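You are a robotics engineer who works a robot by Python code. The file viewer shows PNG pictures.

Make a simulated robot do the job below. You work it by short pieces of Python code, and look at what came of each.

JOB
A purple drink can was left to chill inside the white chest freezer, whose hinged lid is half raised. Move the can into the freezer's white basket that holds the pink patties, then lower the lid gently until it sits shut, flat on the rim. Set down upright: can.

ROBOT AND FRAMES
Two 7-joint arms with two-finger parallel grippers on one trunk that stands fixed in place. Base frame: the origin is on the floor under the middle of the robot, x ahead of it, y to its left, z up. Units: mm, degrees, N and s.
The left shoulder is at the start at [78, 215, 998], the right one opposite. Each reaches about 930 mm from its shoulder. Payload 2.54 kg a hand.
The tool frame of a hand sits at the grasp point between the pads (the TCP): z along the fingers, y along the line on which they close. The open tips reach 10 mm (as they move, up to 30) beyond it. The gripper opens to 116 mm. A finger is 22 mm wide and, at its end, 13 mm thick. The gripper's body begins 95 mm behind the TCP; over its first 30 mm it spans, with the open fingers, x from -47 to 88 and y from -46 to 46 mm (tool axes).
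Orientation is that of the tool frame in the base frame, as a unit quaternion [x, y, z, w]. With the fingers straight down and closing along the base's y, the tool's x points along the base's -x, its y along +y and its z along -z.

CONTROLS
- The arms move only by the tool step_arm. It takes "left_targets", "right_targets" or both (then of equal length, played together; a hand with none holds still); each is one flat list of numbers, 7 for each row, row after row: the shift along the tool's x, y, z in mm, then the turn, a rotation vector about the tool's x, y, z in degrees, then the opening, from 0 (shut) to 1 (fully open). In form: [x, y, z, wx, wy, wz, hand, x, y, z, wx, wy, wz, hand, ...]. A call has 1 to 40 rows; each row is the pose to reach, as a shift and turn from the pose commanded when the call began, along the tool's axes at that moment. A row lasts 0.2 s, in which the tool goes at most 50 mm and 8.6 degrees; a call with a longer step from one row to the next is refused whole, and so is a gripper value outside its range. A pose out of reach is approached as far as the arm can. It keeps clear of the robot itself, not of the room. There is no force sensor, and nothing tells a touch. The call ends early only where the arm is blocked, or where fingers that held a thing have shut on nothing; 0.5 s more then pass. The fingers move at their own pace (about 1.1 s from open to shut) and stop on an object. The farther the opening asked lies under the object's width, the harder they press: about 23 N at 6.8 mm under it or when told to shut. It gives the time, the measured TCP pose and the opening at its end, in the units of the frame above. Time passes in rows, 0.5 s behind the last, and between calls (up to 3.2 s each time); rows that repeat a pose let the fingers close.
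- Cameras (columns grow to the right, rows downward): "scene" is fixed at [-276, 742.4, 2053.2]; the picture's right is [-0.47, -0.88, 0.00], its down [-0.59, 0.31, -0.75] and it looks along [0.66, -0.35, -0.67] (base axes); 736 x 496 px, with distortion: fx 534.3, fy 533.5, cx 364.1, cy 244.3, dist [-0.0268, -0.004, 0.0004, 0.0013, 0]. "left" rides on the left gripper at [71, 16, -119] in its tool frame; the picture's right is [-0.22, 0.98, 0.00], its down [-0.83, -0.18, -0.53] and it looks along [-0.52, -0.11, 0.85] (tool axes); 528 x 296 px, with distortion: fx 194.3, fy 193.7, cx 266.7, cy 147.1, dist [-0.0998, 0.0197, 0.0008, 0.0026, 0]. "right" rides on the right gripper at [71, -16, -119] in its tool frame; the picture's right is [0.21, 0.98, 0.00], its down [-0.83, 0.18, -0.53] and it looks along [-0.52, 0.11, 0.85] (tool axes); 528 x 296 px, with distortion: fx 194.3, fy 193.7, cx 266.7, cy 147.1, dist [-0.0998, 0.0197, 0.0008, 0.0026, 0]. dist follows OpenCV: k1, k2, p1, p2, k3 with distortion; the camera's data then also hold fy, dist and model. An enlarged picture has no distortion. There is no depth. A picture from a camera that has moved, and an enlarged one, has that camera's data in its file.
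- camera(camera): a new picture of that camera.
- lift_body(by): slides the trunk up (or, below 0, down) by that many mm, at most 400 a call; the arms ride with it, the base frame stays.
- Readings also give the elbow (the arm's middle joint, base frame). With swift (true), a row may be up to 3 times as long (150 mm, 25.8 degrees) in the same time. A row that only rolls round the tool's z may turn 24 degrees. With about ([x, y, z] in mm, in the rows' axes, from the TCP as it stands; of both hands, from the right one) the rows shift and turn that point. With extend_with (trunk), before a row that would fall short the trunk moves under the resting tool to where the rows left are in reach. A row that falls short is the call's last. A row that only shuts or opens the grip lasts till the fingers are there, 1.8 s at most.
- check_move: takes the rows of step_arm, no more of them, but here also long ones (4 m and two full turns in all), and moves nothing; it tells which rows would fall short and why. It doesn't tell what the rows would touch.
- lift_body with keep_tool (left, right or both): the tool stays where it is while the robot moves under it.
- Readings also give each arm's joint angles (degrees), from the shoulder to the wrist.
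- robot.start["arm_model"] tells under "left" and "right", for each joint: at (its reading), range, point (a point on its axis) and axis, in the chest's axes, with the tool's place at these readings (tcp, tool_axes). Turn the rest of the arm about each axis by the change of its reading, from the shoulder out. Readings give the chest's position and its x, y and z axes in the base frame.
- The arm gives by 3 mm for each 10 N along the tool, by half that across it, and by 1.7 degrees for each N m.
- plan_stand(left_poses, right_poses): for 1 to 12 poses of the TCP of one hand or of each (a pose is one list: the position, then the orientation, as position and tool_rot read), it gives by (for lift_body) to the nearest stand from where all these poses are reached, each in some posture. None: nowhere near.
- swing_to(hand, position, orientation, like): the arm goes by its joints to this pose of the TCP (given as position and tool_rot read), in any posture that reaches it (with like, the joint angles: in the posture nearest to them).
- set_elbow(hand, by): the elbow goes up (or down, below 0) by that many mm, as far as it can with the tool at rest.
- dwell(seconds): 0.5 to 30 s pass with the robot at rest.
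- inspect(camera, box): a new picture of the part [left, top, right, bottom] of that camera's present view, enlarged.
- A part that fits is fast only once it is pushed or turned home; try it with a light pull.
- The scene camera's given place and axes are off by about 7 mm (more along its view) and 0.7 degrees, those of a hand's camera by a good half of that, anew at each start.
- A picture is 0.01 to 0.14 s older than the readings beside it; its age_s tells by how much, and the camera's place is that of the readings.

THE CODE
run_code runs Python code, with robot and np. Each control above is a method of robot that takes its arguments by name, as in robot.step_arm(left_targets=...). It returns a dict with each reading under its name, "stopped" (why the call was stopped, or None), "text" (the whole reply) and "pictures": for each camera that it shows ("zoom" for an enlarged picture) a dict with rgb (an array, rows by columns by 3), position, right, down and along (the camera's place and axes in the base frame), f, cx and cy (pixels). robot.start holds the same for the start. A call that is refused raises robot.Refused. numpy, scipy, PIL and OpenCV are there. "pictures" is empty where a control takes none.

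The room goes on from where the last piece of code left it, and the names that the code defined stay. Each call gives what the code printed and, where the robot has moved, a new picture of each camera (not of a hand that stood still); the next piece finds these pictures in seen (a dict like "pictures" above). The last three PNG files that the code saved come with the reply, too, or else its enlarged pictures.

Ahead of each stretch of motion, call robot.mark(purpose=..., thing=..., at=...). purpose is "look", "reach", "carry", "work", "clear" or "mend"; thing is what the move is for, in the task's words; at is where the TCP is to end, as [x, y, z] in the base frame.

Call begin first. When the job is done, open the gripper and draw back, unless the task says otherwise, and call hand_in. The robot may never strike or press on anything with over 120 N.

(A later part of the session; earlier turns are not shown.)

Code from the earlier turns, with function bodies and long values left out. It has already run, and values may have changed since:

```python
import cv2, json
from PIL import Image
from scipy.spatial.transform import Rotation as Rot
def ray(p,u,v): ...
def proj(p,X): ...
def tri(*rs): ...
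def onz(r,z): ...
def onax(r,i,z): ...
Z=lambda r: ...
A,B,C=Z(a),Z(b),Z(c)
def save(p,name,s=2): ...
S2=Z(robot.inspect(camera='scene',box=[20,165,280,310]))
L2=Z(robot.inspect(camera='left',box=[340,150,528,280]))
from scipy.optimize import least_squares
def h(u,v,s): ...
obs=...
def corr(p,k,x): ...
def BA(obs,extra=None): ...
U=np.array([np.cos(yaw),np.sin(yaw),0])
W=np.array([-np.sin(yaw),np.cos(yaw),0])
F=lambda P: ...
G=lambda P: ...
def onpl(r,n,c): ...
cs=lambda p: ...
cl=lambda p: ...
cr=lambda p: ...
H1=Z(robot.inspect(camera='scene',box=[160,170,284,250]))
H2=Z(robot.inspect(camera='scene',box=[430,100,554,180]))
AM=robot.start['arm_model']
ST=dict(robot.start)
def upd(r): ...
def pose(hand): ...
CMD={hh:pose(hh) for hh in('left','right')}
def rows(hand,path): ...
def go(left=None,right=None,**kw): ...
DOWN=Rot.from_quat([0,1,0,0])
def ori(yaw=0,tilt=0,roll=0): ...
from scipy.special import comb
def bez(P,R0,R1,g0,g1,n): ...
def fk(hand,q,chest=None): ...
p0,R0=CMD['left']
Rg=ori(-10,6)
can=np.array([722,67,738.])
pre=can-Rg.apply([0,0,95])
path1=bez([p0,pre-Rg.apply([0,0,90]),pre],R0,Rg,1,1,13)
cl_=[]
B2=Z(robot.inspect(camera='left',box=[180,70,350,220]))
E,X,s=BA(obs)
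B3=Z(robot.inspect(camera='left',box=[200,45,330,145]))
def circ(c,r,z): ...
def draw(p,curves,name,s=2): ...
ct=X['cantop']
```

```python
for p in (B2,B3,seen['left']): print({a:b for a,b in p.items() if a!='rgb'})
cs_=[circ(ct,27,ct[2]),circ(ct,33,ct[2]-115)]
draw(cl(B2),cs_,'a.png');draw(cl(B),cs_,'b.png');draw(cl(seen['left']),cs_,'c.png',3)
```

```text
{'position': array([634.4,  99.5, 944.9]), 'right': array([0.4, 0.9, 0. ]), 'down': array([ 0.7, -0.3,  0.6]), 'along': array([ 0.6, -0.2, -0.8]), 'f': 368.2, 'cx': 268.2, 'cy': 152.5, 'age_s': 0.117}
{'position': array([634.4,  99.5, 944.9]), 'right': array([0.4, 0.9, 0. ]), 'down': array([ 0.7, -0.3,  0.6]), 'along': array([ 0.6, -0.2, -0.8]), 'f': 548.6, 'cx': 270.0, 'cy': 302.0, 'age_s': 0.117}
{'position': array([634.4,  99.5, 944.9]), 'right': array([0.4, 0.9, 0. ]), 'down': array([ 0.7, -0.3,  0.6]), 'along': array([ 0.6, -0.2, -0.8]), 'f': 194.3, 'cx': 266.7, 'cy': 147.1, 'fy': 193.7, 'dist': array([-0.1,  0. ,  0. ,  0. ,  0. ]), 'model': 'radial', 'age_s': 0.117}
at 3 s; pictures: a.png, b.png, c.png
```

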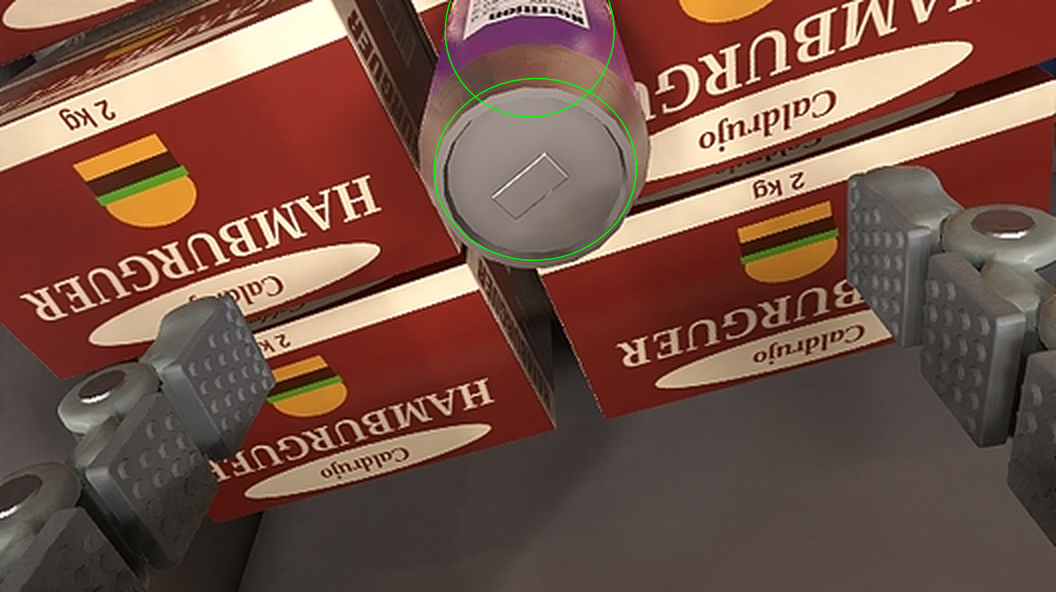

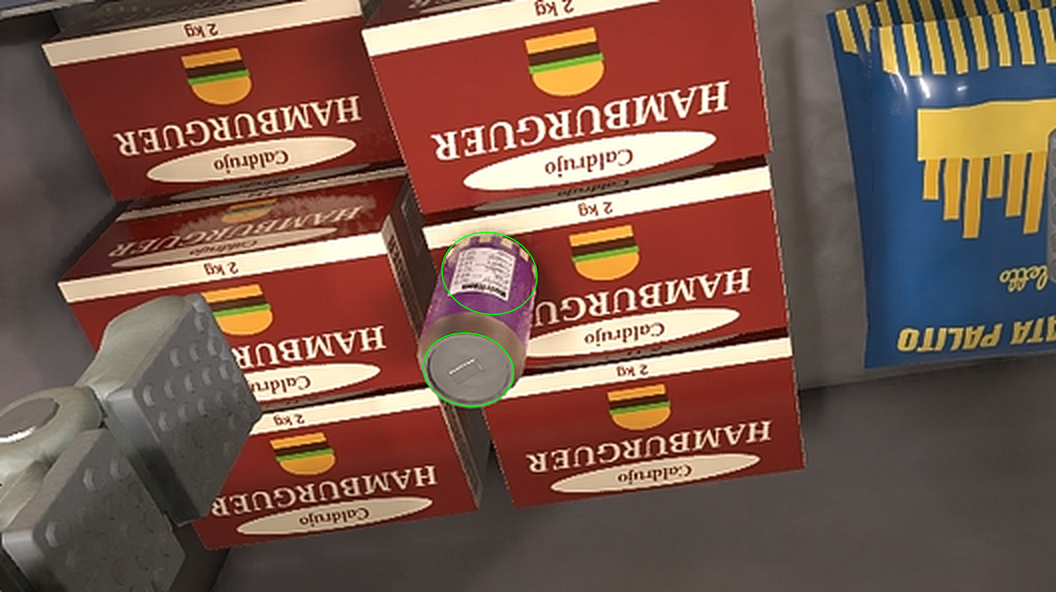

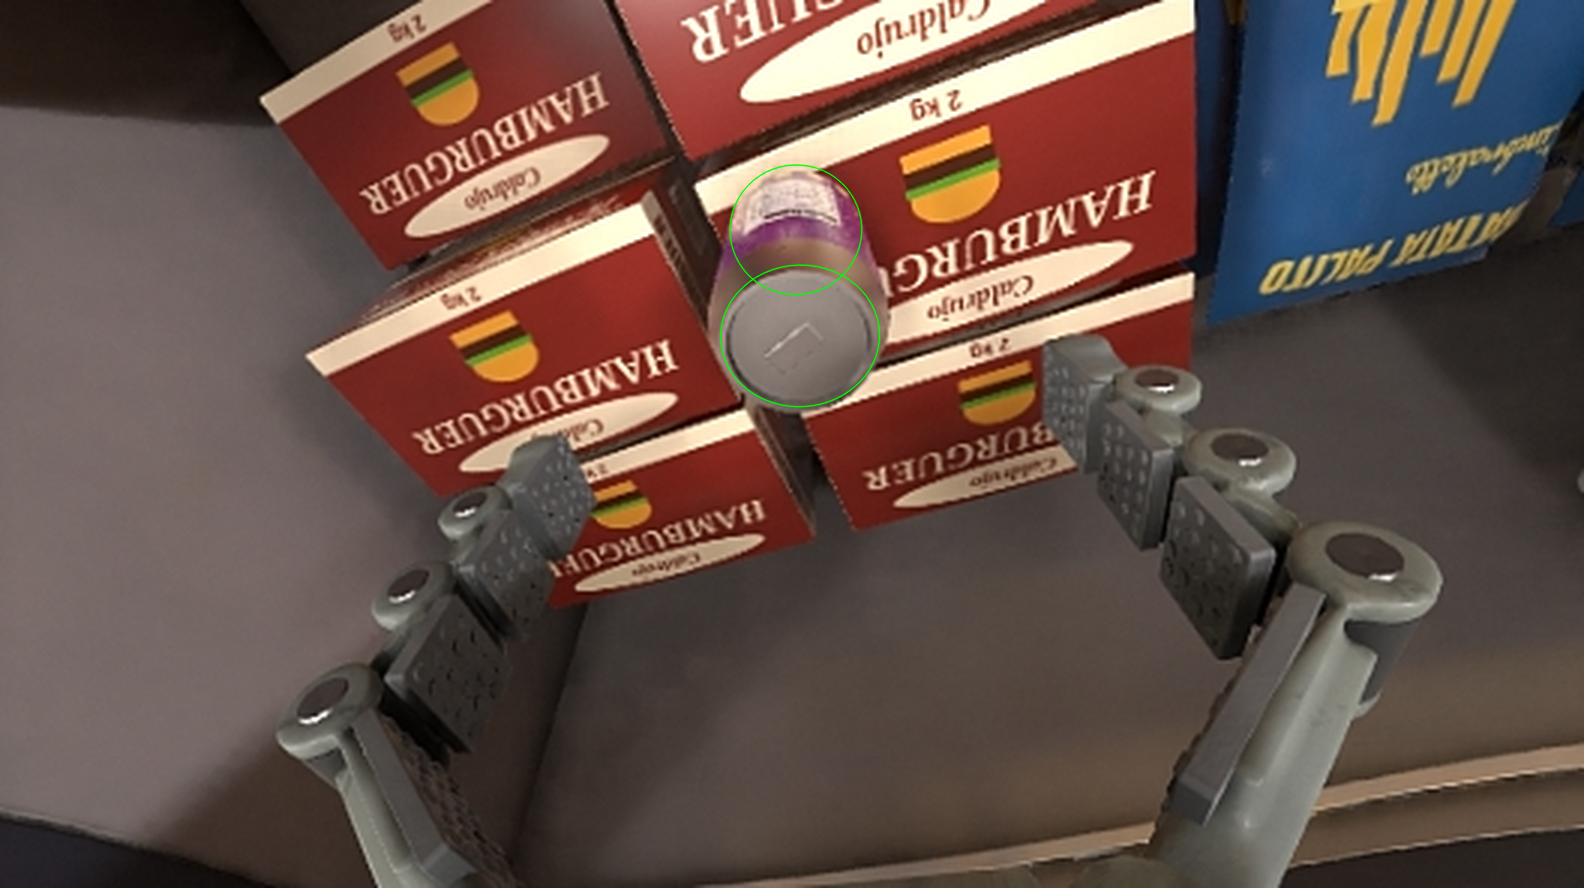

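```python
print(tri(ray(cl(B2),*h(535,177,2)),ray(cl(B),234.5,184.5),ray(cr(C),257.5,185)))
can=np.array([723,67.3,735.])
p0,R0=CMD['left']
pth=bez([p0,can],R0,Rg,1,0.9,5)
robot.mark(purpose='reach',thing='purple drink can',at=can.tolist())
r=go(left=pth+[(can,Rg,0.45)])
G1=robot.camera(camera='left')['pictures']['left'];save(G1,'a.png',3)
```

```text
(array([722.2,  68.3, 768.1]), [0.4, 0.6, 0.5])
left err [0.6 0.3 1.1] [-0.1  0.1 -0.3]
time: 5.6
left_position: [723.6, 67.6, 736.1]
left_tool_rot: [0.09, 0.995, -0.006, 0.051]
left_finger_gap: 64.3
left_joint angles: [98.3, 10.2, -115.4, 51.8, -70.9, 71.6, -152.3]
left_elbow: [423.8, 256.4, 1038.2]
right_position: [356.8, -215.3, 1124.3]
right_tool_rot: [0.0, 1.0, 0.001, 0.0]
right_finger_gap: 115.9
right_joint angles: [-6.2, 137.4, 48.1, 104.0, -33.1, 103.8, -134.2]
right_elbow: [117.9, -440.0, 1263.8]
left joints allow a turn about the tool's z of: [20.0, -330.0]
trunk travel left (down, up): [-234.0, 55.0]
chest position: [47.1, -1.5, 996.6]
chest axes: [[1.0, 0.0, 0.0001], [0.0, 1.0, 0.0001], [-0.0001, -0.0001, 1.0]]
at 6 s; pictures: scene, left, a.png
```

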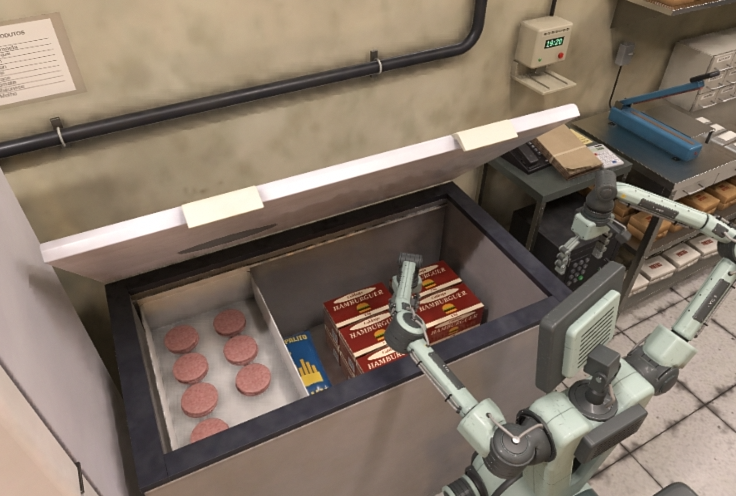

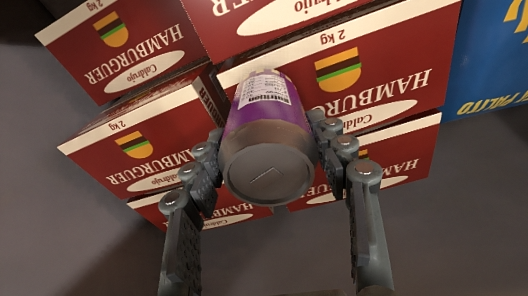

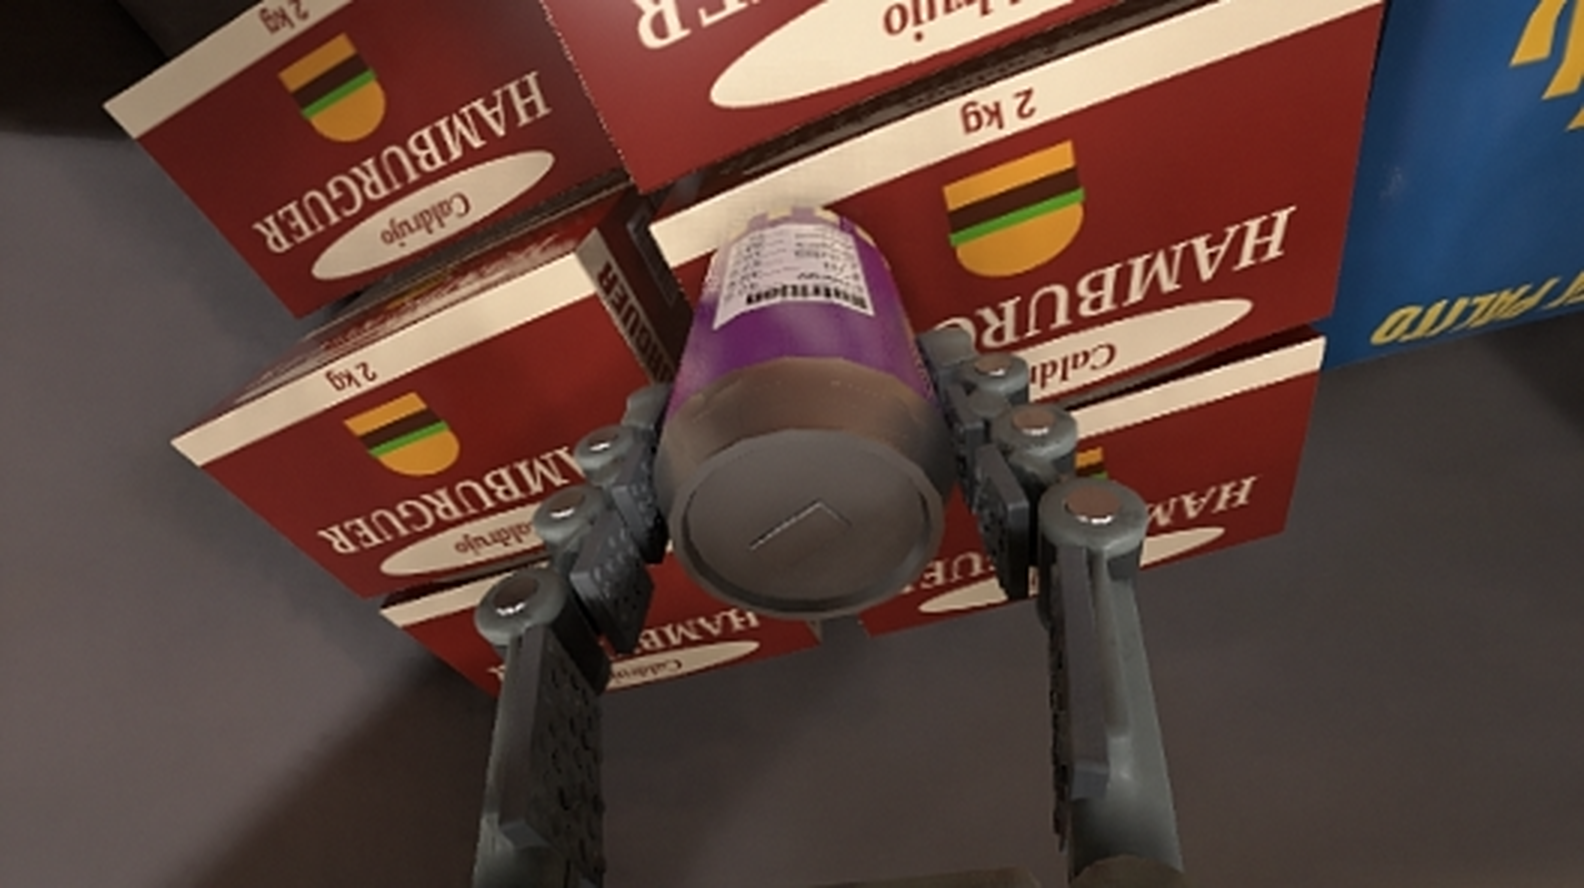

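```python
print('box corner',tri(ray(cl(G1),*h(649,226,3)),ray(cl(B3),*h(335,104,2)),ray(cl(B),*h(423,227,2)),ray(cr(C),222,94)))
print('can top',tri(ray(cl(G1),*h(808,515,3)),ray(cl(B2),*h(535,177,2))))
Rp=ori(40,6)
above=G([558,630,860])
p0,R0=CMD['left']
path2=bez([p0,p0+[0,0,230],G([590,330,1000]),G([558,630,1120]),above],R0,Rp,.45,.45,22)
for p,R,g in path2:
    w=F(p-R.apply([0,0,235]));print(F(p),'bottom',round(p[2]-88),'lid',round((1985-w[0]-w[2])/1.414),F(p+R.apply([105,16,-100])))
print(robot.check_move(left_targets=rows('left',path2))['text'])
```

```text
box corner (array([681.1,  32.6, 649.3]), [1.7, 0.6, 2.1, 0.8])
can top (array([725.5,  68.1, 762.2]), [1.4, 1.4])
[719.7  95.3 749.1] bottom 661 lid 217 [607.6 125.  837.6]
[718.7  97.1 769.4] bottom 681 lid 203 [606.  124.3 857.9]
[716.3 101.9 794.8] bottom 707 lid 187 [602.8 125.8 883.3]
[711.5 111.3 823.9] bottom 736 lid 170 [597.3 131.4 912.4]
[704.  127.1 854.6] bottom 767 lid 154 [589.  142.7 943.1]
[693.7 149.8 884.7] bottom 797 lid 140 [578.2 160.4 973.2]
[681.3 178.9 912.6] bottom 825 lid 129 [ 565.4  184.2 1001.1]
[667.5 213.4 937.5] bottom 849 lid 121 [ 551.5  213.  1025.9]
[653.1 252.1 959.1] bottom 871 lid 115 [ 537.2  245.7 1047.6]
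[638.6 293.9 977.4] bottom 889 lid 113 [ 523.3  281.3 1065.9]
[624.4 337.8 992.4] bottom 904 lid 112 [ 510.   319.1 1080.9]
[ 611.   382.9 1003.7] bottom 916 lid 113 [ 497.7  358.2 1092.2]
[ 598.6  428.6 1011. ] bottom 923 lid 116 [ 486.7  397.9 1099.4]
[ 587.3  473.7 1013.2] bottom 925 lid 122 [ 477.2  437.3 1101.7]
[ 577.6  517.2 1009.2] bottom 921 lid 132 [ 469.4  475.4 1097.7]
[569.6 556.7 997.1] bottom 909 lid 145 [ 463.5  509.9 1085.6]
[563.9 588.9 975.9] bottom 888 lid 164 [ 459.9  537.6 1064.4]
[560.6 610.6 948.4] bottom 860 lid 185 [ 458.6  555.3 1036.8]
[558.9 622.4 919.8] bottom 832 lid 206 [ 458.9  563.6 1008.3]
[558.3 627.8 894.4] bottom 806 lid 224 [460.  566.1 982.9]
[558.  629.6 874.1] bottom 786 lid 239 [461.2 565.8 962.6]
[558. 630. 860.] bottom 772 lid 249 [462.2 564.7 948.5]
every row is in reach
at 6 s; pictures: scene
```

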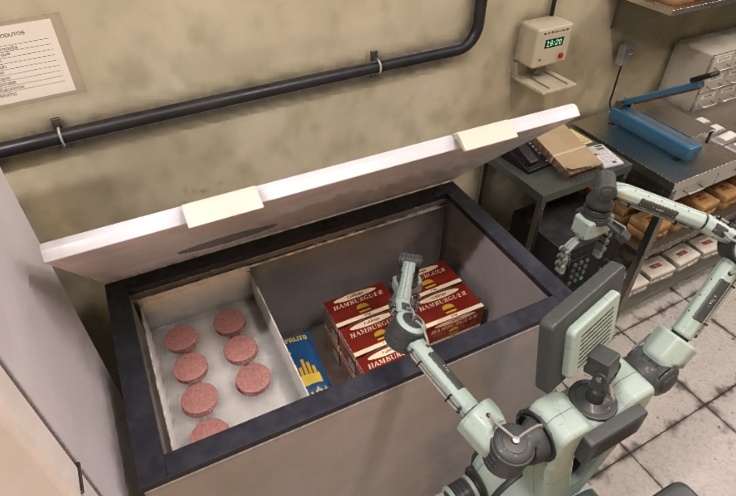

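```python
Rp=ori(48,6)
above=G([562,634,855])
path2=bez([p0,p0+[0,0,210],G([600,330,970]),G([562,634,1075]),above],R0,Rp,.45,.45,21)
print([ (round(F(p)[1]),round(p[2]-88)) for p,R,g in path2 if 440<F(p)[1]<600])
ck=robot.check_move(left_targets=rows('left',path2))['text'];print(ck)
assert 'every row' in ck
robot.mark(purpose='carry',thing='purple drink can',at=G([562,634,795]).tolist())
r=go(left=path2)
G2=robot.camera(camera='left')['pictures']['left'];save(G2,'a.png',3)
S4=Z(robot.inspect(camera='scene',box=[130,280,340,460]));save(S4,'b.png')
```

```text
[(454, 895), (498, 895), (540, 888), (577, 875)]
every row is in reach
left err [ 2.2  0.8 -0.2] [ 0.4  0.  -0.4]
time: 10.3
left_position: [588.1, 612.8, 854.8]
left_tool_rot: [-0.403, 0.914, 0.024, 0.049]
left_finger_gap: 64.3
left_joint angles: [120.0, 61.9, -125.1, 56.2, -78.2, 86.2, -142.1]
left_elbow: [239.0, 514.8, 1077.9]
right_position: [357.1, -214.9, 1124.4]
right_tool_rot: [0.0, 1.0, 0.001, 0.0]
right_finger_gap: 115.9
right_joint angles: [-6.2, 137.4, 48.1, 104.0, -33.1, 103.8, -134.3]
right_elbow: [123.3, -441.2, 1262.9]
left joints allow a turn about the tool's z of: [30.0, -310.0]
trunk travel left (down, up): [-234.0, 55.0]
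chest position: [47.3, -1.2, 996.1]
chest axes: [[1.0, 0.0, -0.0003], [0.0, 1.0, -0.0003], [0.0003, 0.0003, 1.0]]
at 10 s; pictures: scene, left, a.png, b.png
```

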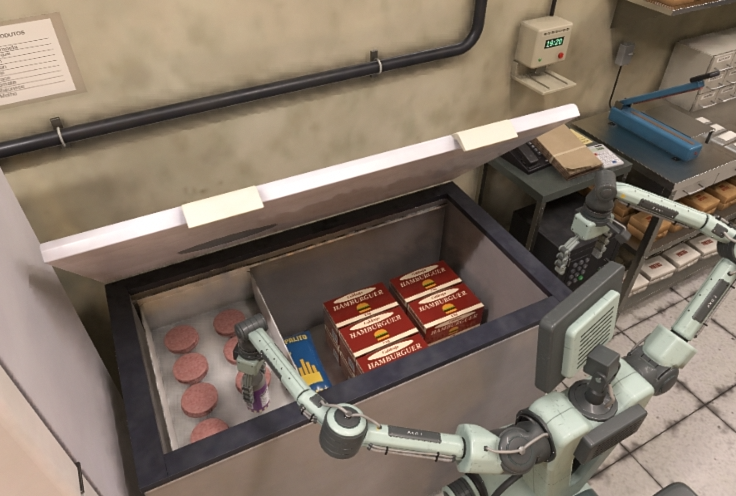

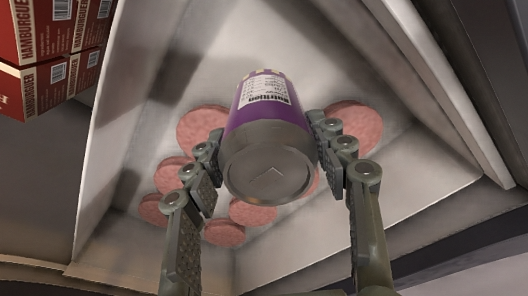

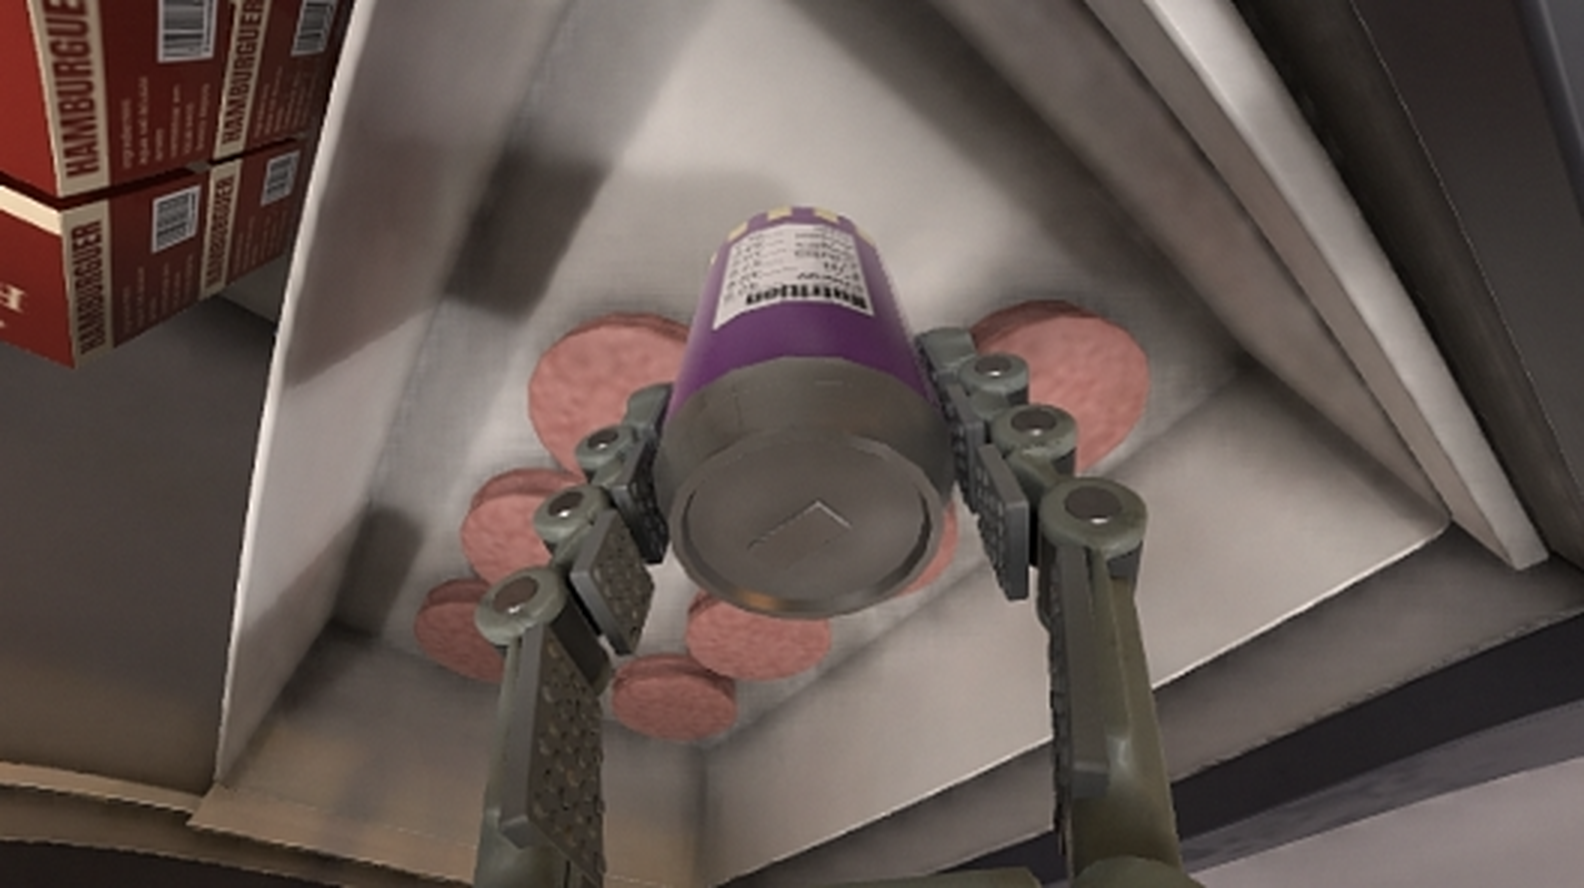

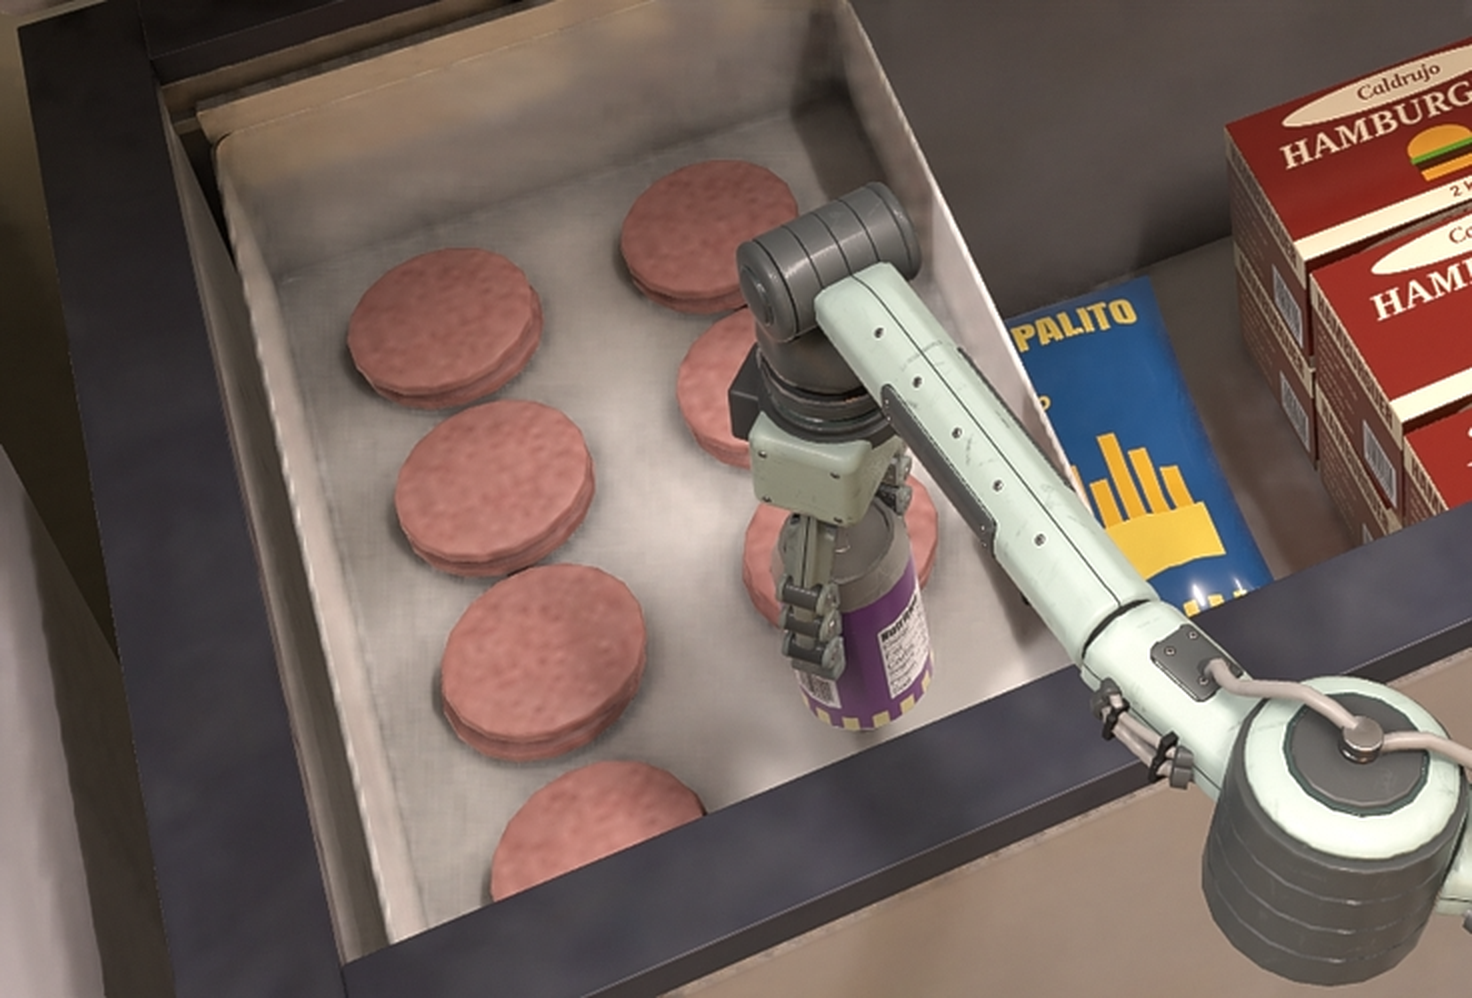

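```python
def T(*rs):
    x,e=tri(*rs);return F(x),e
print('p4',T(ray(cl(G2),*h(674,704,3)),ray(cs(S4),*h(441,321,2))))
print('floor BR',T(ray(cl(G2),*h(330,622,3)),ray(cs(S4),*h(857,95,2))))
print('floor BL',T(ray(cl(G2),*h(703,768,3)),ray(cs(S4),*h(275,283,2))))
print('top BR',T(ray(cl(G2),*h(216,783,3)),ray(cs(S2),650,344),ray(cl(L2),*h(250,289,2))))
print('top FL',F(onz(ray(cl(G2),*h(1450,522,3)),830)))
for z in(700,706,712,718): print(z,F(onz(ray(cl(G2),*h(1255,358,3)),z)))
c2=onz(ray(cs(S4),*h(543,652,2)),734);c3=onz(ray(cs(S4),*h(493,478,2)),734);c4=onz(ray(cs(S4),*h(441,321,2)),734)
pp=pose('left')[0]
cur=[circ(c,50,z) for c in(c2,c3,c4) for z in (734,712)]+[circ(pp,33,pp[2]-80),circ(pp,27,pp[2]+32)]
draw(cs(S4),cur,'a.png')
draw(cl(G2),cur+[circ(pp,33,712)],'b.png',3)
```

```text
p4 (array([932.8, 789.7, 721. ]), [0.2, 0.2])
floor BR (array([1007.6,  519.9,  713.2]), [1.3, 1.3])
floor BL (array([1001.9,  867.2,  730.3]), [6.3, 6.3])
top BR (array([1014.6,  519.2,  833.2]), [3.1, 3.1, 0.6])
top FL [460.1 878.9 830. ]
700 [458.8 883.4 700. ]
706 [459.7 876.6 706. ]
712 [460.6 869.8 712. ]
718 [461.4 863.  718. ]
at 10 s; pictures: a.png, b.png
```

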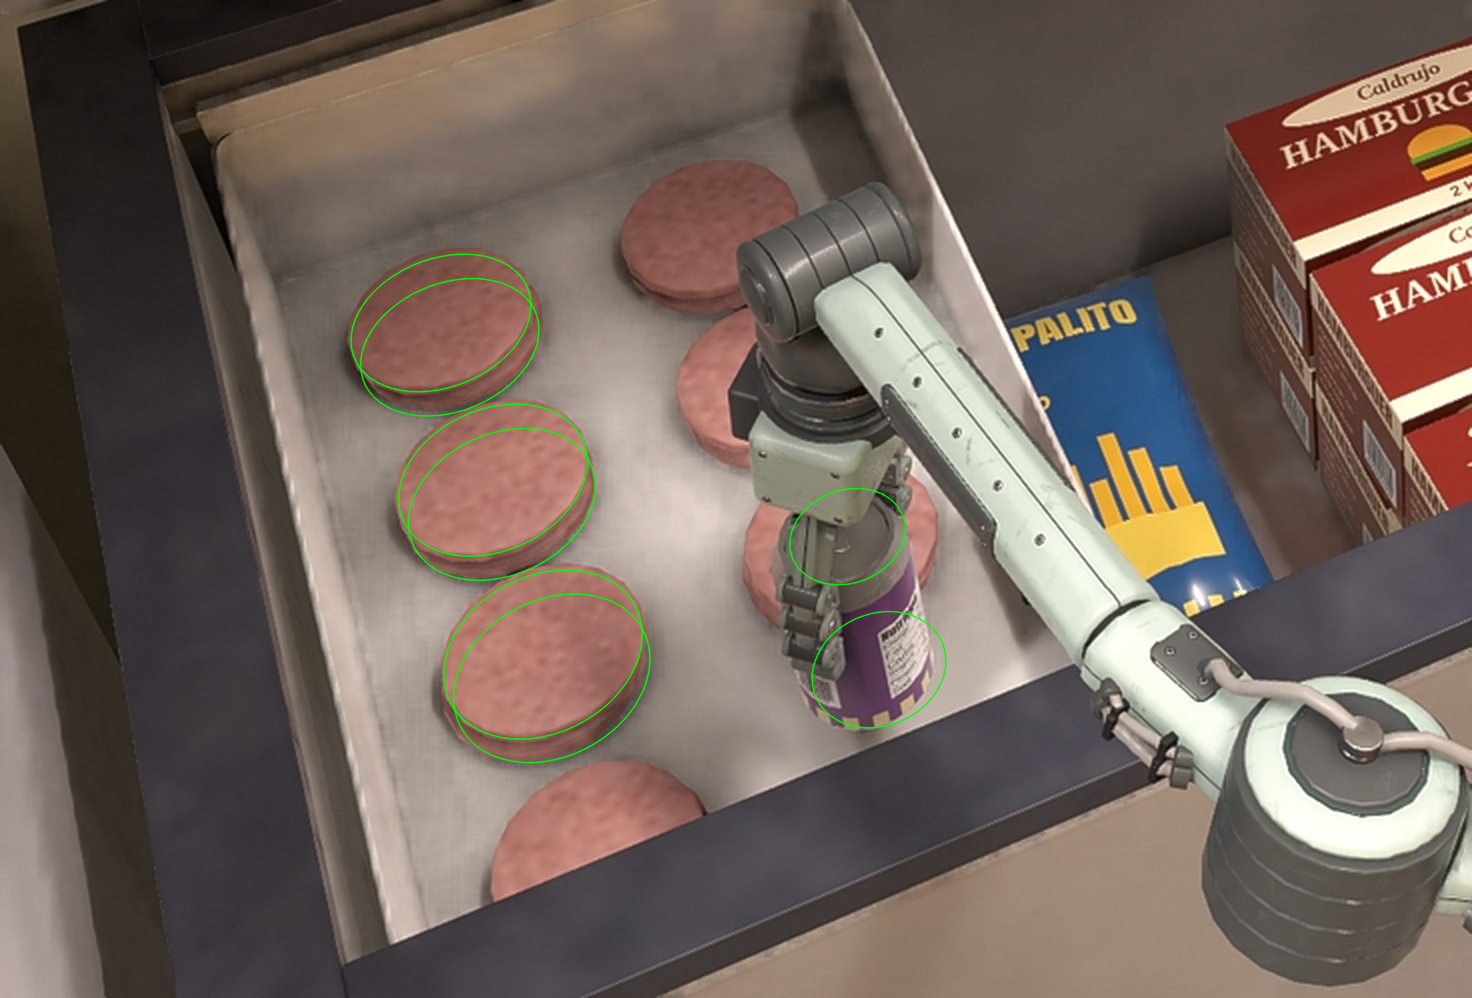

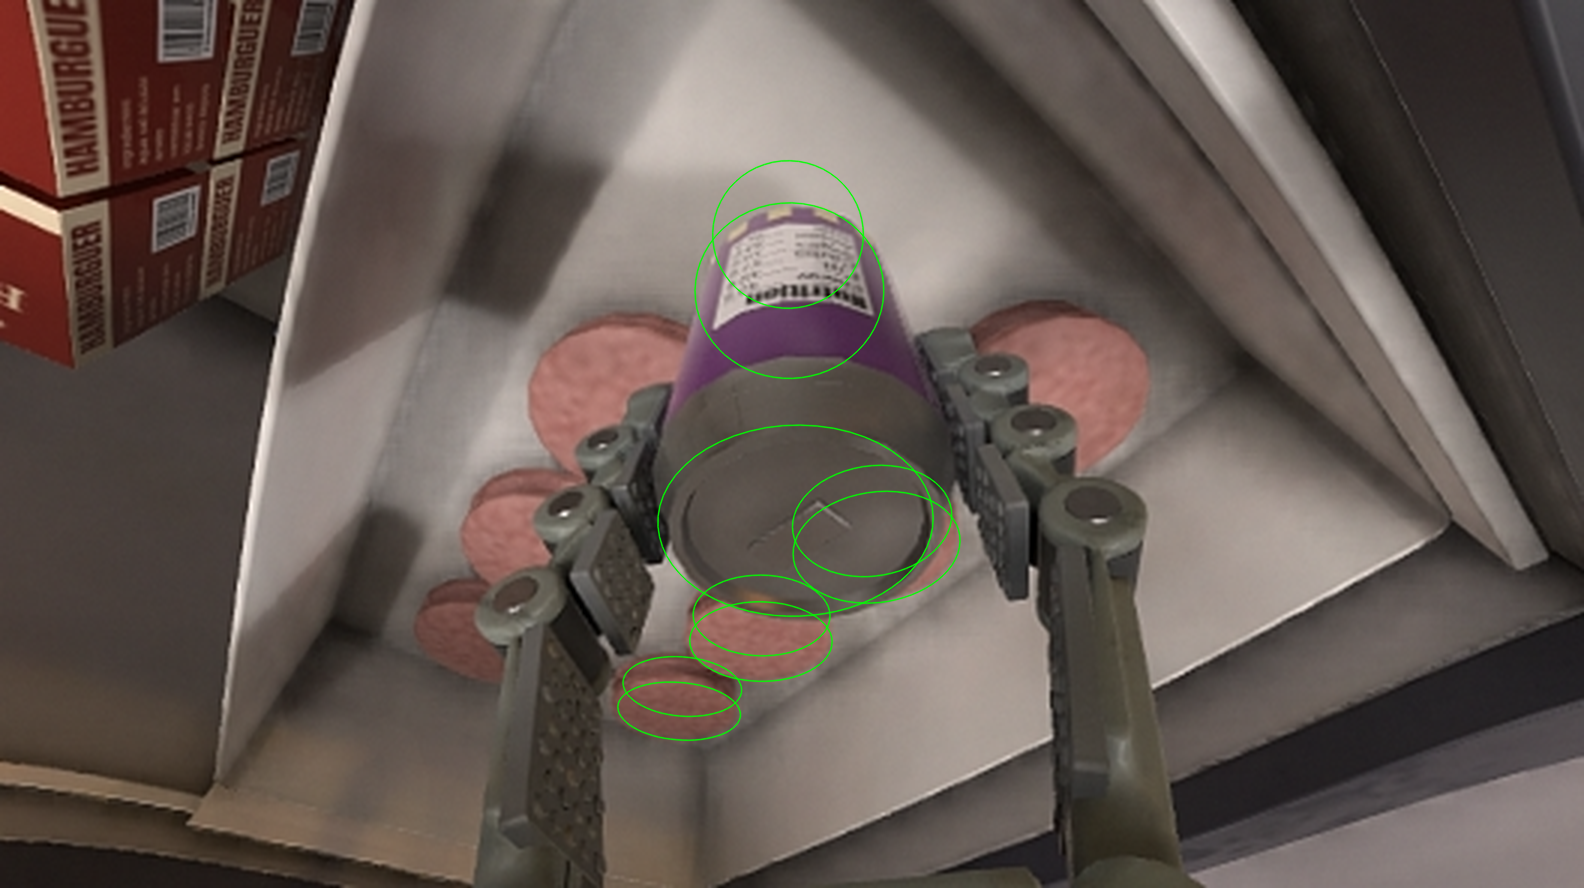

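```python
place=G([561,634,795])
robot.mark(purpose='carry',thing='purple drink can',at=place.tolist())
pth=[(above+(place-above)*s_,Rp,.45) for s_ in (.2,.48,.72,.87,.95,1)]
r=go(left=pth)
G3=robot.camera(camera='left')['pictures']['left'];save(G3,'a.png',3)
```

```text
left err [1.3 0.6 5.5] [ 0.3 -0.1 -0.4]
time: 11.6
left_position: [586.2, 612.6, 800.5]
left_tool_rot: [-0.403, 0.914, 0.023, 0.05]
left_finger_gap: 64.3
left_joint angles: [111.6, 64.5, -119.7, 58.5, -81.0, 81.5, -140.7]
left_elbow: [236.3, 521.9, 1051.2]
right_position: [356.3, -215.5, 1124.6]
right_tool_rot: [0.0, 1.0, 0.002, 0.001]
right_finger_gap: 115.9
right_joint angles: [-6.2, 137.3, 48.0, 104.2, -33.1, 103.7, -134.2]
right_elbow: [119.2, -443.5, 1264.1]
left joints allow a turn about the tool's z of: [30.0, -310.0]
trunk travel left (down, up): [-234.0, 55.0]
chest position: [47.9, 0.4, 998.7]
chest axes: [[1.0, 0.0, 0.0007], [0.0, 1.0, 0.0004], [-0.0007, -0.0004, 1.0]]
at 12 s; pictures: scene, left, a.png
```

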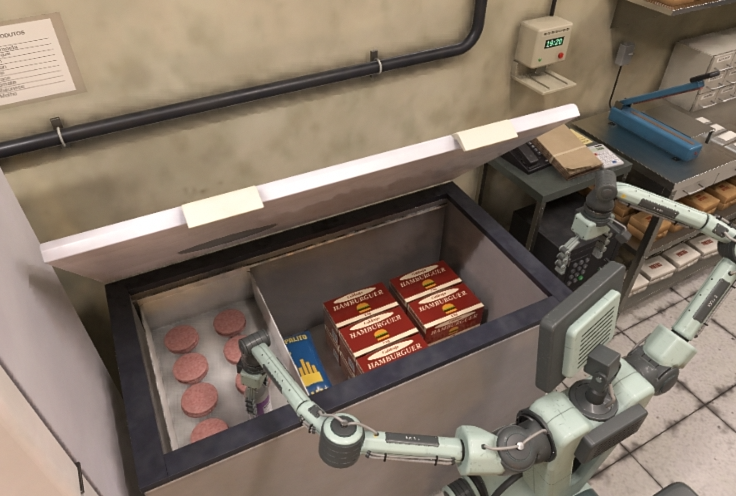

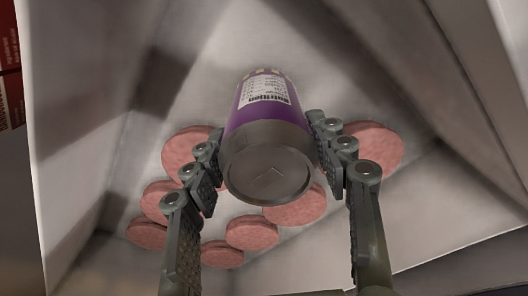

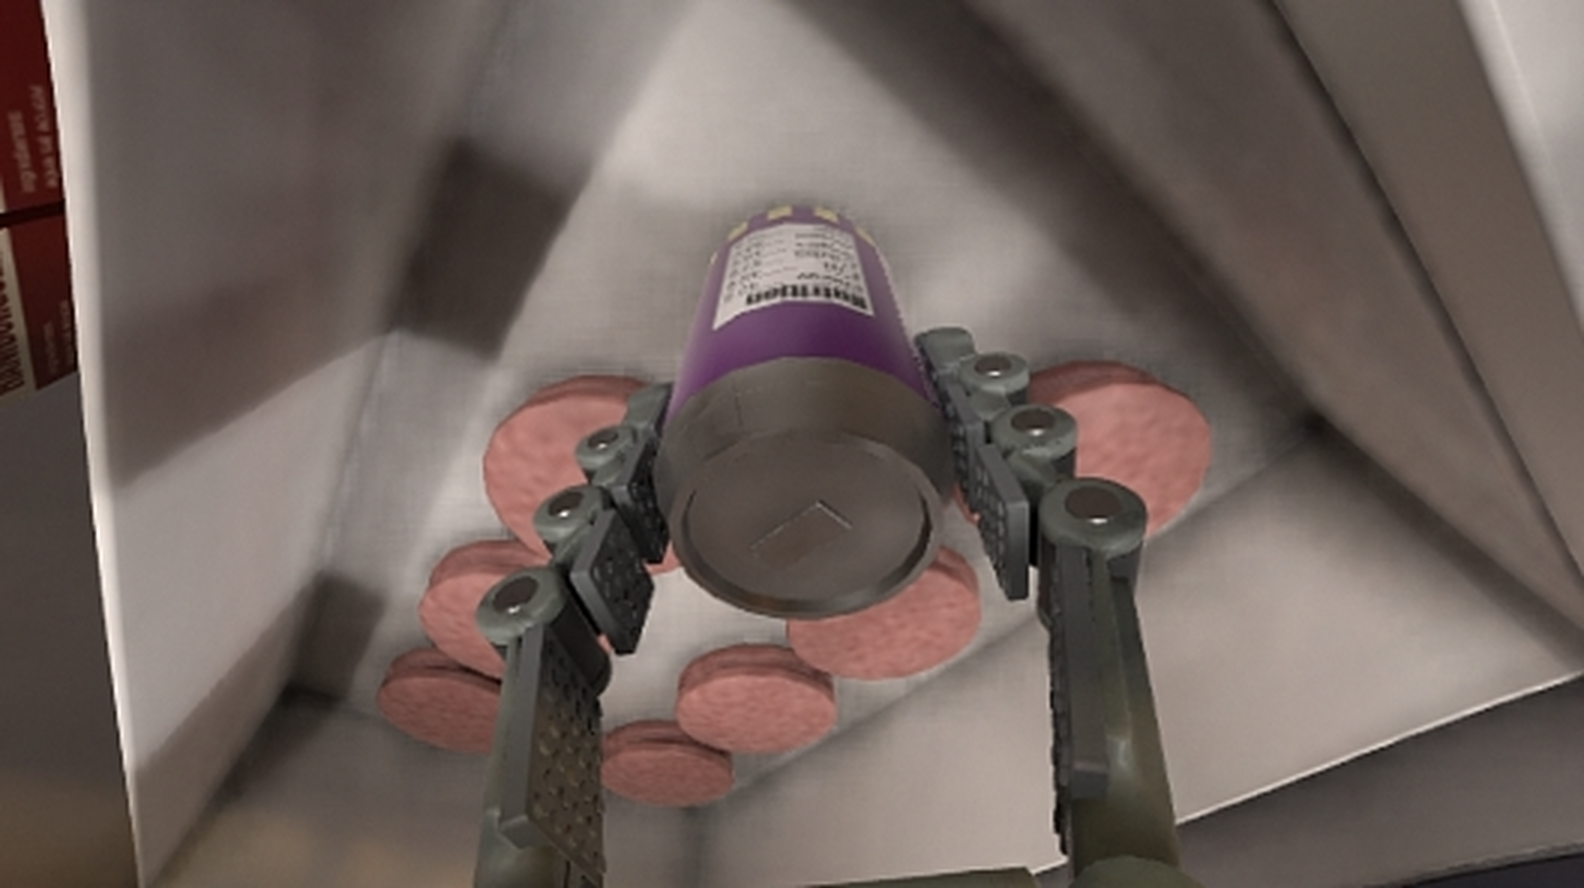

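```python
# finger geometry in the tool frame
pT,RT=pose('left')
def tool_pt(p,u,v,x=12):
    o,d=ray(cl(p),u,v);o=RT.inv().apply(o-pT);d=RT.inv().apply(d);return o+d*(x-o[0])/d[0]
for nm,u,v,x in [('tipR',915,336,11),('tipRo',968,331,9),('j3R',990,366,12),('j2R',1030,421,12),('j1R',1090,503,12),('tipL',671,385,11),('j3L',601,443,12),('j2L',566,505,12),('j1L',514,596,12),('pad2',947,398,11),('pad2e',972,432,11),('pad3',980,448,11),('pad3e',1008,505,11)]:
    print(nm,tool_pt(G3,*h(u,v,3),x))
HG=np.array([1090.,900.])
def lidpose(th,r,n,w,yw,sgn=1,HG=None,dth=0):
    HG=globals()['HG'] if HG is None else HG
    t=np.radians(th);a=G([-np.cos(t),0,np.sin(t)]);nn=G([np.sin(t),0,np.cos(t)])
    p=G([HG[0],w,HG[1]])+r*a+n*nn
    t=np.radians(th+dth);a=G([-np.cos(t),0,np.sin(t)]);nn=G([np.sin(t),0,np.cos(t)])
    z=-a*np.cos(np.radians(yw))+W*np.sin(np.radians(yw));y=sgn*nn
    return p,Rot.from_matrix(np.stack([np.cross(y,z),y,z],1))
def ik(hand,p,R,q0,chest=None,wreg=0.02):
    rg=np.array(AM[hand]['range'])
    def f(q):
        a,b,_=fk(hand,q,chest);return np.r_[a-p,np.degrees((b*R.inv()).as_rotvec())*5,wreg*(q-q0)]
    s=least_squares(f,np.clip(q0,rg[:,0]+2.1,rg[:,1]-2.1),bounds=(rg[:,0]+2,rg[:,1]-2),max_nfev=40)
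    return s.x,np.linalg.norm(s.fun[:6])
q0=np.array(ST['left_joint angles']);ch=np.array([47.1,-1.4,996.3+50])
for sgn in(1,-1):
  for yw in (30,45,55):
    q=np.array([140,40,-100,40,-80,80,-150 if sgn==1 else -40.])
    for th in (45,30,15,0):
        p,R=lidpose(th,735,25,570,yw,sgn);q,e=ik('left',p,R,q,ch);print(sgn,yw,th,q,round(e,1),fk('left',q,ch)[2][3])
```

```text
tipR [11.  34.3 16.9]
tipRo [ 9.  47.8 18.3]
j3R [12.  46.1 -8.4]
j2R [ 12.   46.8 -31.8]
j1R [ 12.   47.6 -55.5]
tipL [ 11.  -29.7  16.8]
j3L [ 12.  -40.9  -9.6]
j2L [ 12.  -41.4 -32.1]
j1L [ 12.  -42.2 -55.8]
pad2 [ 11.   35.1 -16.7]
pad2e [ 11.   36.7 -30.5]
pad3 [ 11.   36.8 -35.8]
pad3e [ 11.   36.9 -51.7]
1 30 45 [ 163.6   43.3 -145.    96.4 -131.4   71.3 -170. ] 318.5 [ 167.   445.1 1293.8]
1 30 30 [ 168.    53.8 -145.   120.9 -130.4   93.1 -170. ] 235.2 [ 138.1  489.2 1254.3]
1 30 15 [ 160.7   73.1 -145.   142.  -146.6  107.6 -170. ] 183.6 [ 129.8  545.3 1147. ]
1 30 0 [ 140.8   87.7 -145.   142.  -162.   101.7 -170. ] 193.6 [ 106.   562.9 1055.8]
1 45 45 [ 160.7   38.8 -145.    95.2 -130.3   83.2 -170. ] 309.4 [ 185.1  423.9 1305.3]
1 45 30 [ 168.    49.4 -145.   120.1 -125.6  102.7 -170. ] 208.4 [ 142.3  471.9 1274.3]
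1 45 15 [ 158.3   71.7 -145.   139.9 -146.9  113.  -170. ] 144.4 [ 137.   542.4 1152.3]
1 45 0 [ 140.3   87.4 -145.   142.  -162.   110.3 -170. ] 151.6 [ 107.1  562.8 1056.8]
1 55 45 [ 158.3   36.3 -145.    93.7 -130.1   90.3 -170. ] 304.5 [ 199.1  411.6 1308.7]
1 55 30 [ 165.2   46.9 -145.   117.9 -125.1  108.5 -170. ] 193.2 [ 156.   461.5 1281.4]
1 55 15 [ 155.5   70.6 -145.   134.2 -148.   113.  -170. ] 125.5 [ 144.8  539.9 1155.2]
1 55 0 [ 138.    86.2 -145.   140.  -162.   113.  -166.5] 127.5 [ 112.7  562.1 1061.3]
-1 30 45 [ 145.8   21.7 -113.7    6.8  -96.4   88.4 -108.6] 2.8 [ 270.6  326.  1316.2]
-1 30 30 [ 147.7   30.4 -100.5    4.  -103.4   96.3 -113.5] 169.6 [ 247.1  373.5 1307.9]
-1 30 15 [ 143.9   54.6  -64.9    4.  -116.7   97.2 -135.7] 316.9 [ 198.5  488.4 1227.1]
-1 30 0 [ -64.    34.5   50.1  136.2  -41.6  -25.9 -170. ] 22.8 [-168.9  424.3  912.1]
-1 45 45 [ 150.    28.2 -123.    31.8 -104.8   87.2  -90.4] 0.0 [ 244.9  364.1 1314.9]
-1 45 30 [ 165.3   72.7 -118.5  104.7 -126.    98.3  -58.2] 0.0 [ 117.1  542.5 1161. ]
-1 45 15 [ 158.   114.  -116.3  140.9 -150.6   92.5  -52.9] 0.0 [ 38.1 540.7 926.2]
-1 45 0 [ 135.2  145.  -119.1  142.  -162.    51.5  -47. ] 70.3 [-110.8  428.7  843. ]
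-1 55 45 [ 150.4   27.9 -128.3   38.3 -110.6   87.4  -82.9] 0.0 [ 244.3  363.4 1315.7]
-1 55 30 [ 167.3   68.  -126.7  105.8 -131.5  101.6  -51.4] 0.0 [ 121.   532.  1186.3]
-1 55 15 [ 158.2  107.  -124.6  141.1 -161.1  101.6  -44. ] 0.0 [ 55.5 553.1 961.5]
-1 55 0 [ -40.6  145.   -23.4  142.  -162.   105.7   86.3] 30.6 [ 274.8  420.9 1248.5]
at 12 s; pictures: none, as the robot has not moved
```

```python
def plist(p,R): return [float(x) for x in list(p)+list(R.as_quat())]
for y0,y1,w in [(45,15,570),(42,0,575),(45,30,580)]:
    ps=[plist(*lidpose(th,735,25,w,y1+(y0-y1)*th/45,-1)) for th in (45,37,30,22,15,7,0)]
    print(y0,y1,w,robot.plan_stand(left_poses=ps)['text'])
rng=np.random.default_rng(0)
rg=np.array(AM['left']['range'])
ch=np.array([47.1,-1.4,996.3+55])
def ikm(p,R,q0,ch):
    mid=rg.mean(1);hw=(rg[:,1]-rg[:,0])/2
    def f(q):
        a,b,_=fk('left',q,ch);return np.r_[a-p,np.degrees((b*R.inv()).as_rotvec())*5,0.004*(q-q0),((q-mid)/hw)**5]
    s=least_squares(f,np.clip(q0,rg[:,0]+.1,rg[:,1]-.1),bounds=(rg[:,0],rg[:,1]),max_nfev=150)
    return s.x,np.linalg.norm(s.fun[:6])
for y0,y1,w in [(45,15,575),(42,0,575),(45,45,590)]:
    q=np.array([150,28,-123,32,-105,87,-90.])
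    for th in (45,37,30,22,15,7,0):
        p,R=lidpose(th,735,25,w,y1+(y0-y1)*th/45,-1);q,e=ikm(p,R,q,ch);pts=fk('left',q,ch)[2];print(y0,y1,th,q,round(e,1),pts[3],pts[5])
```

```text
45 15 570 by: None
42 0 575 by: None
45 30 580 by: None
45 15 45 [ 145.6   31.2 -105.9   33.5 -119.8   91.1  -91.5] 0.0 [ 256.5  378.6 1303.3] [ 485.7  390.5 1554.9]
45 15 37 [ 147.1   59.2  -95.7   78.7 -123.9   99.6  -74.6] 0.0 [ 185.4  504.1 1215.2] [ 389.5  410.4 1471.1]
45 15 30 [ 138.8   77.8  -83.4  102.4 -123.8   99.3  -68. ] 0.0 [ 137.   551.5 1123. ] [ 315.8  428.5 1385.3]
45 15 22 [ 114.1  101.3  -64.8  122.6 -118.7   82.9  -61.1] 0.0 [  27.5  560.5 1038.4] [ 245.9  449.7 1274.9]
45 15 15 [ 115.5  122.6  -78.8  134.1 -120.1   58.8  -59.5] 0.0 [-79.9 519.  980.5] [ 198.9  468.5 1169.4]
45 15 7 [ 110.6  141.   -98.6  137.1 -131.5   25.4  -59.5] 0.0 [-164.7  449.4  957.1] [ 162.8  490.1 1041.2]
45 15 0 [  55.3  129.  -102.5  129.8  -78.5  -46.2 -104.7] 0.0 [ -94.   497.9 1164.5] [147.6 508.9 924.9]
42 0 45 [ 145.6   30.8 -104.7   30.9 -117.9   90.9  -93.8] 0.0 [ 256.8  376.  1304.9] [ 480.1  399.7 1560.8]
42 0 37 [ 146.5   59.9  -92.7   76.7 -120.3   98.8  -77.3] 0.0 [ 184.4  506.5 1211.4] [ 380.   427.6 1478.7]
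42 0 30 [ 136.7   79.1  -78.9   99.8 -117.5   97.   -71.8] 0.0 [ 132.8  553.7 1116. ] [ 303.8  453.4 1392.8]
42 0 22 [ 117.2  103.6  -66.   118.5 -107.9   77.6  -69.2] 0.0 [  15.7  558.1 1028.9] [ 232.5  484.1 1280.9]
42 0 15 [ 119.6  124.5  -80.   127.8 -101.8   54.3  -77.2] 0.0 [-83.  513.2 964.5] [ 186.   511.5 1173.3]
42 0 7 [ 104.7  140.2  -95.3  128.1  -71.7   18.9 -115.2] 0.0 [-170.4  452.8  984.5] [ 152.7  542.8 1042.8]
42 0 0 [ 120.8  147.  -115.7  119.2  -38.1   26.1 -166.5] 0.0 [-162.2  419.4  898.6] [142. 570. 925.]
45 45 45 [ 145.1   30.8 -105.7   30.2 -120.    89.4  -93.8] 0.0 [ 259.4  376.6 1302.6] [ 486.3  405.5 1554.8]
45 45 37 [ 147.1   59.   -98.1   78.8 -128.3   99.3  -73.8] 0.0 [ 186.6  503.5 1215.4] [ 401.2  408.8 1462.2]
45 45 30 [ 140.8   76.3  -89.9  103.6 -132.9  101.4  -64.8] 0.0 [ 141.7  549.  1130.5] [ 338.   411.2 1372.2]
45 45 22 [ 106.8   96.3  -62.7  125.1 -135.7   92.9  -52.4] 0.0 [  54.5  563.5 1054. ] [ 279.8  413.5 1260.7]
45 45 15 [  90.7  116.   -66.4  138.7 -144.9   73.2  -31.1] 0.0 [ -60.2  536.2 1057.6] [ 242.   414.9 1157.3]
45 45 7 [ 160.2  147.  -123.5  144.  -164.    68.4  -66.7] 9.6 [ -9.  418.3 779.9] [ 211.2  425.8 1039.5]
45 45 0 [ 136.7  147.  -120.5  139.8 -164.    48.3  -48.4] 60.4 [-110.6  418.7  837.7] [193.7 453.7 986.5]
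at 12 s; pictures: scene
```

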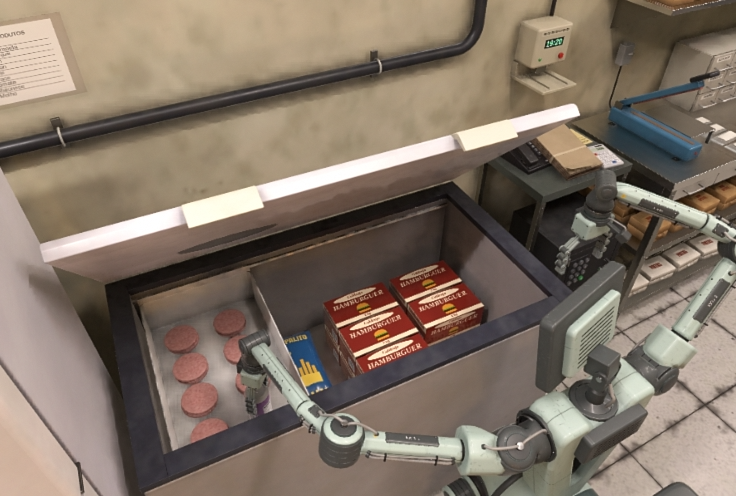

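```python
import time
t0=time.time()
for th,yw,w,dth in [(45,45,570,0),(45,55,570,0),(45,45,570,-15),(37,40,570,0),(30,35,570,0),(22,30,570,0),(15,25,570,0),(7,20,570,0),(0,15,570,0),(0,0,600,0),(0,30,600,0),(0,45,600,0)]:
    print(th,yw,w,dth,robot.plan_stand(left_poses=[plist(*lidpose(th,735,25,w,yw,-1,dth=dth))])['text'],round(time.time()-t0))
```

```text
45 45 570 0 by: None 0
45 55 570 0 by: None 1
45 45 570 -15 by: None 1
37 40 570 0 by: 0.0 1
30 35 570 0 by: 0.0 1
22 30 570 0 by: 0.0 1
15 25 570 0 by: 0.0 1
7 20 570 0 by: 0.0 1
0 15 570 0 by: 0.0 1
0 0 600 0 by: 0.0 1
0 30 600 0 by: 0.0 2
0 45 600 0 by: 0.0 2
at 12 s; pictures: scene
```

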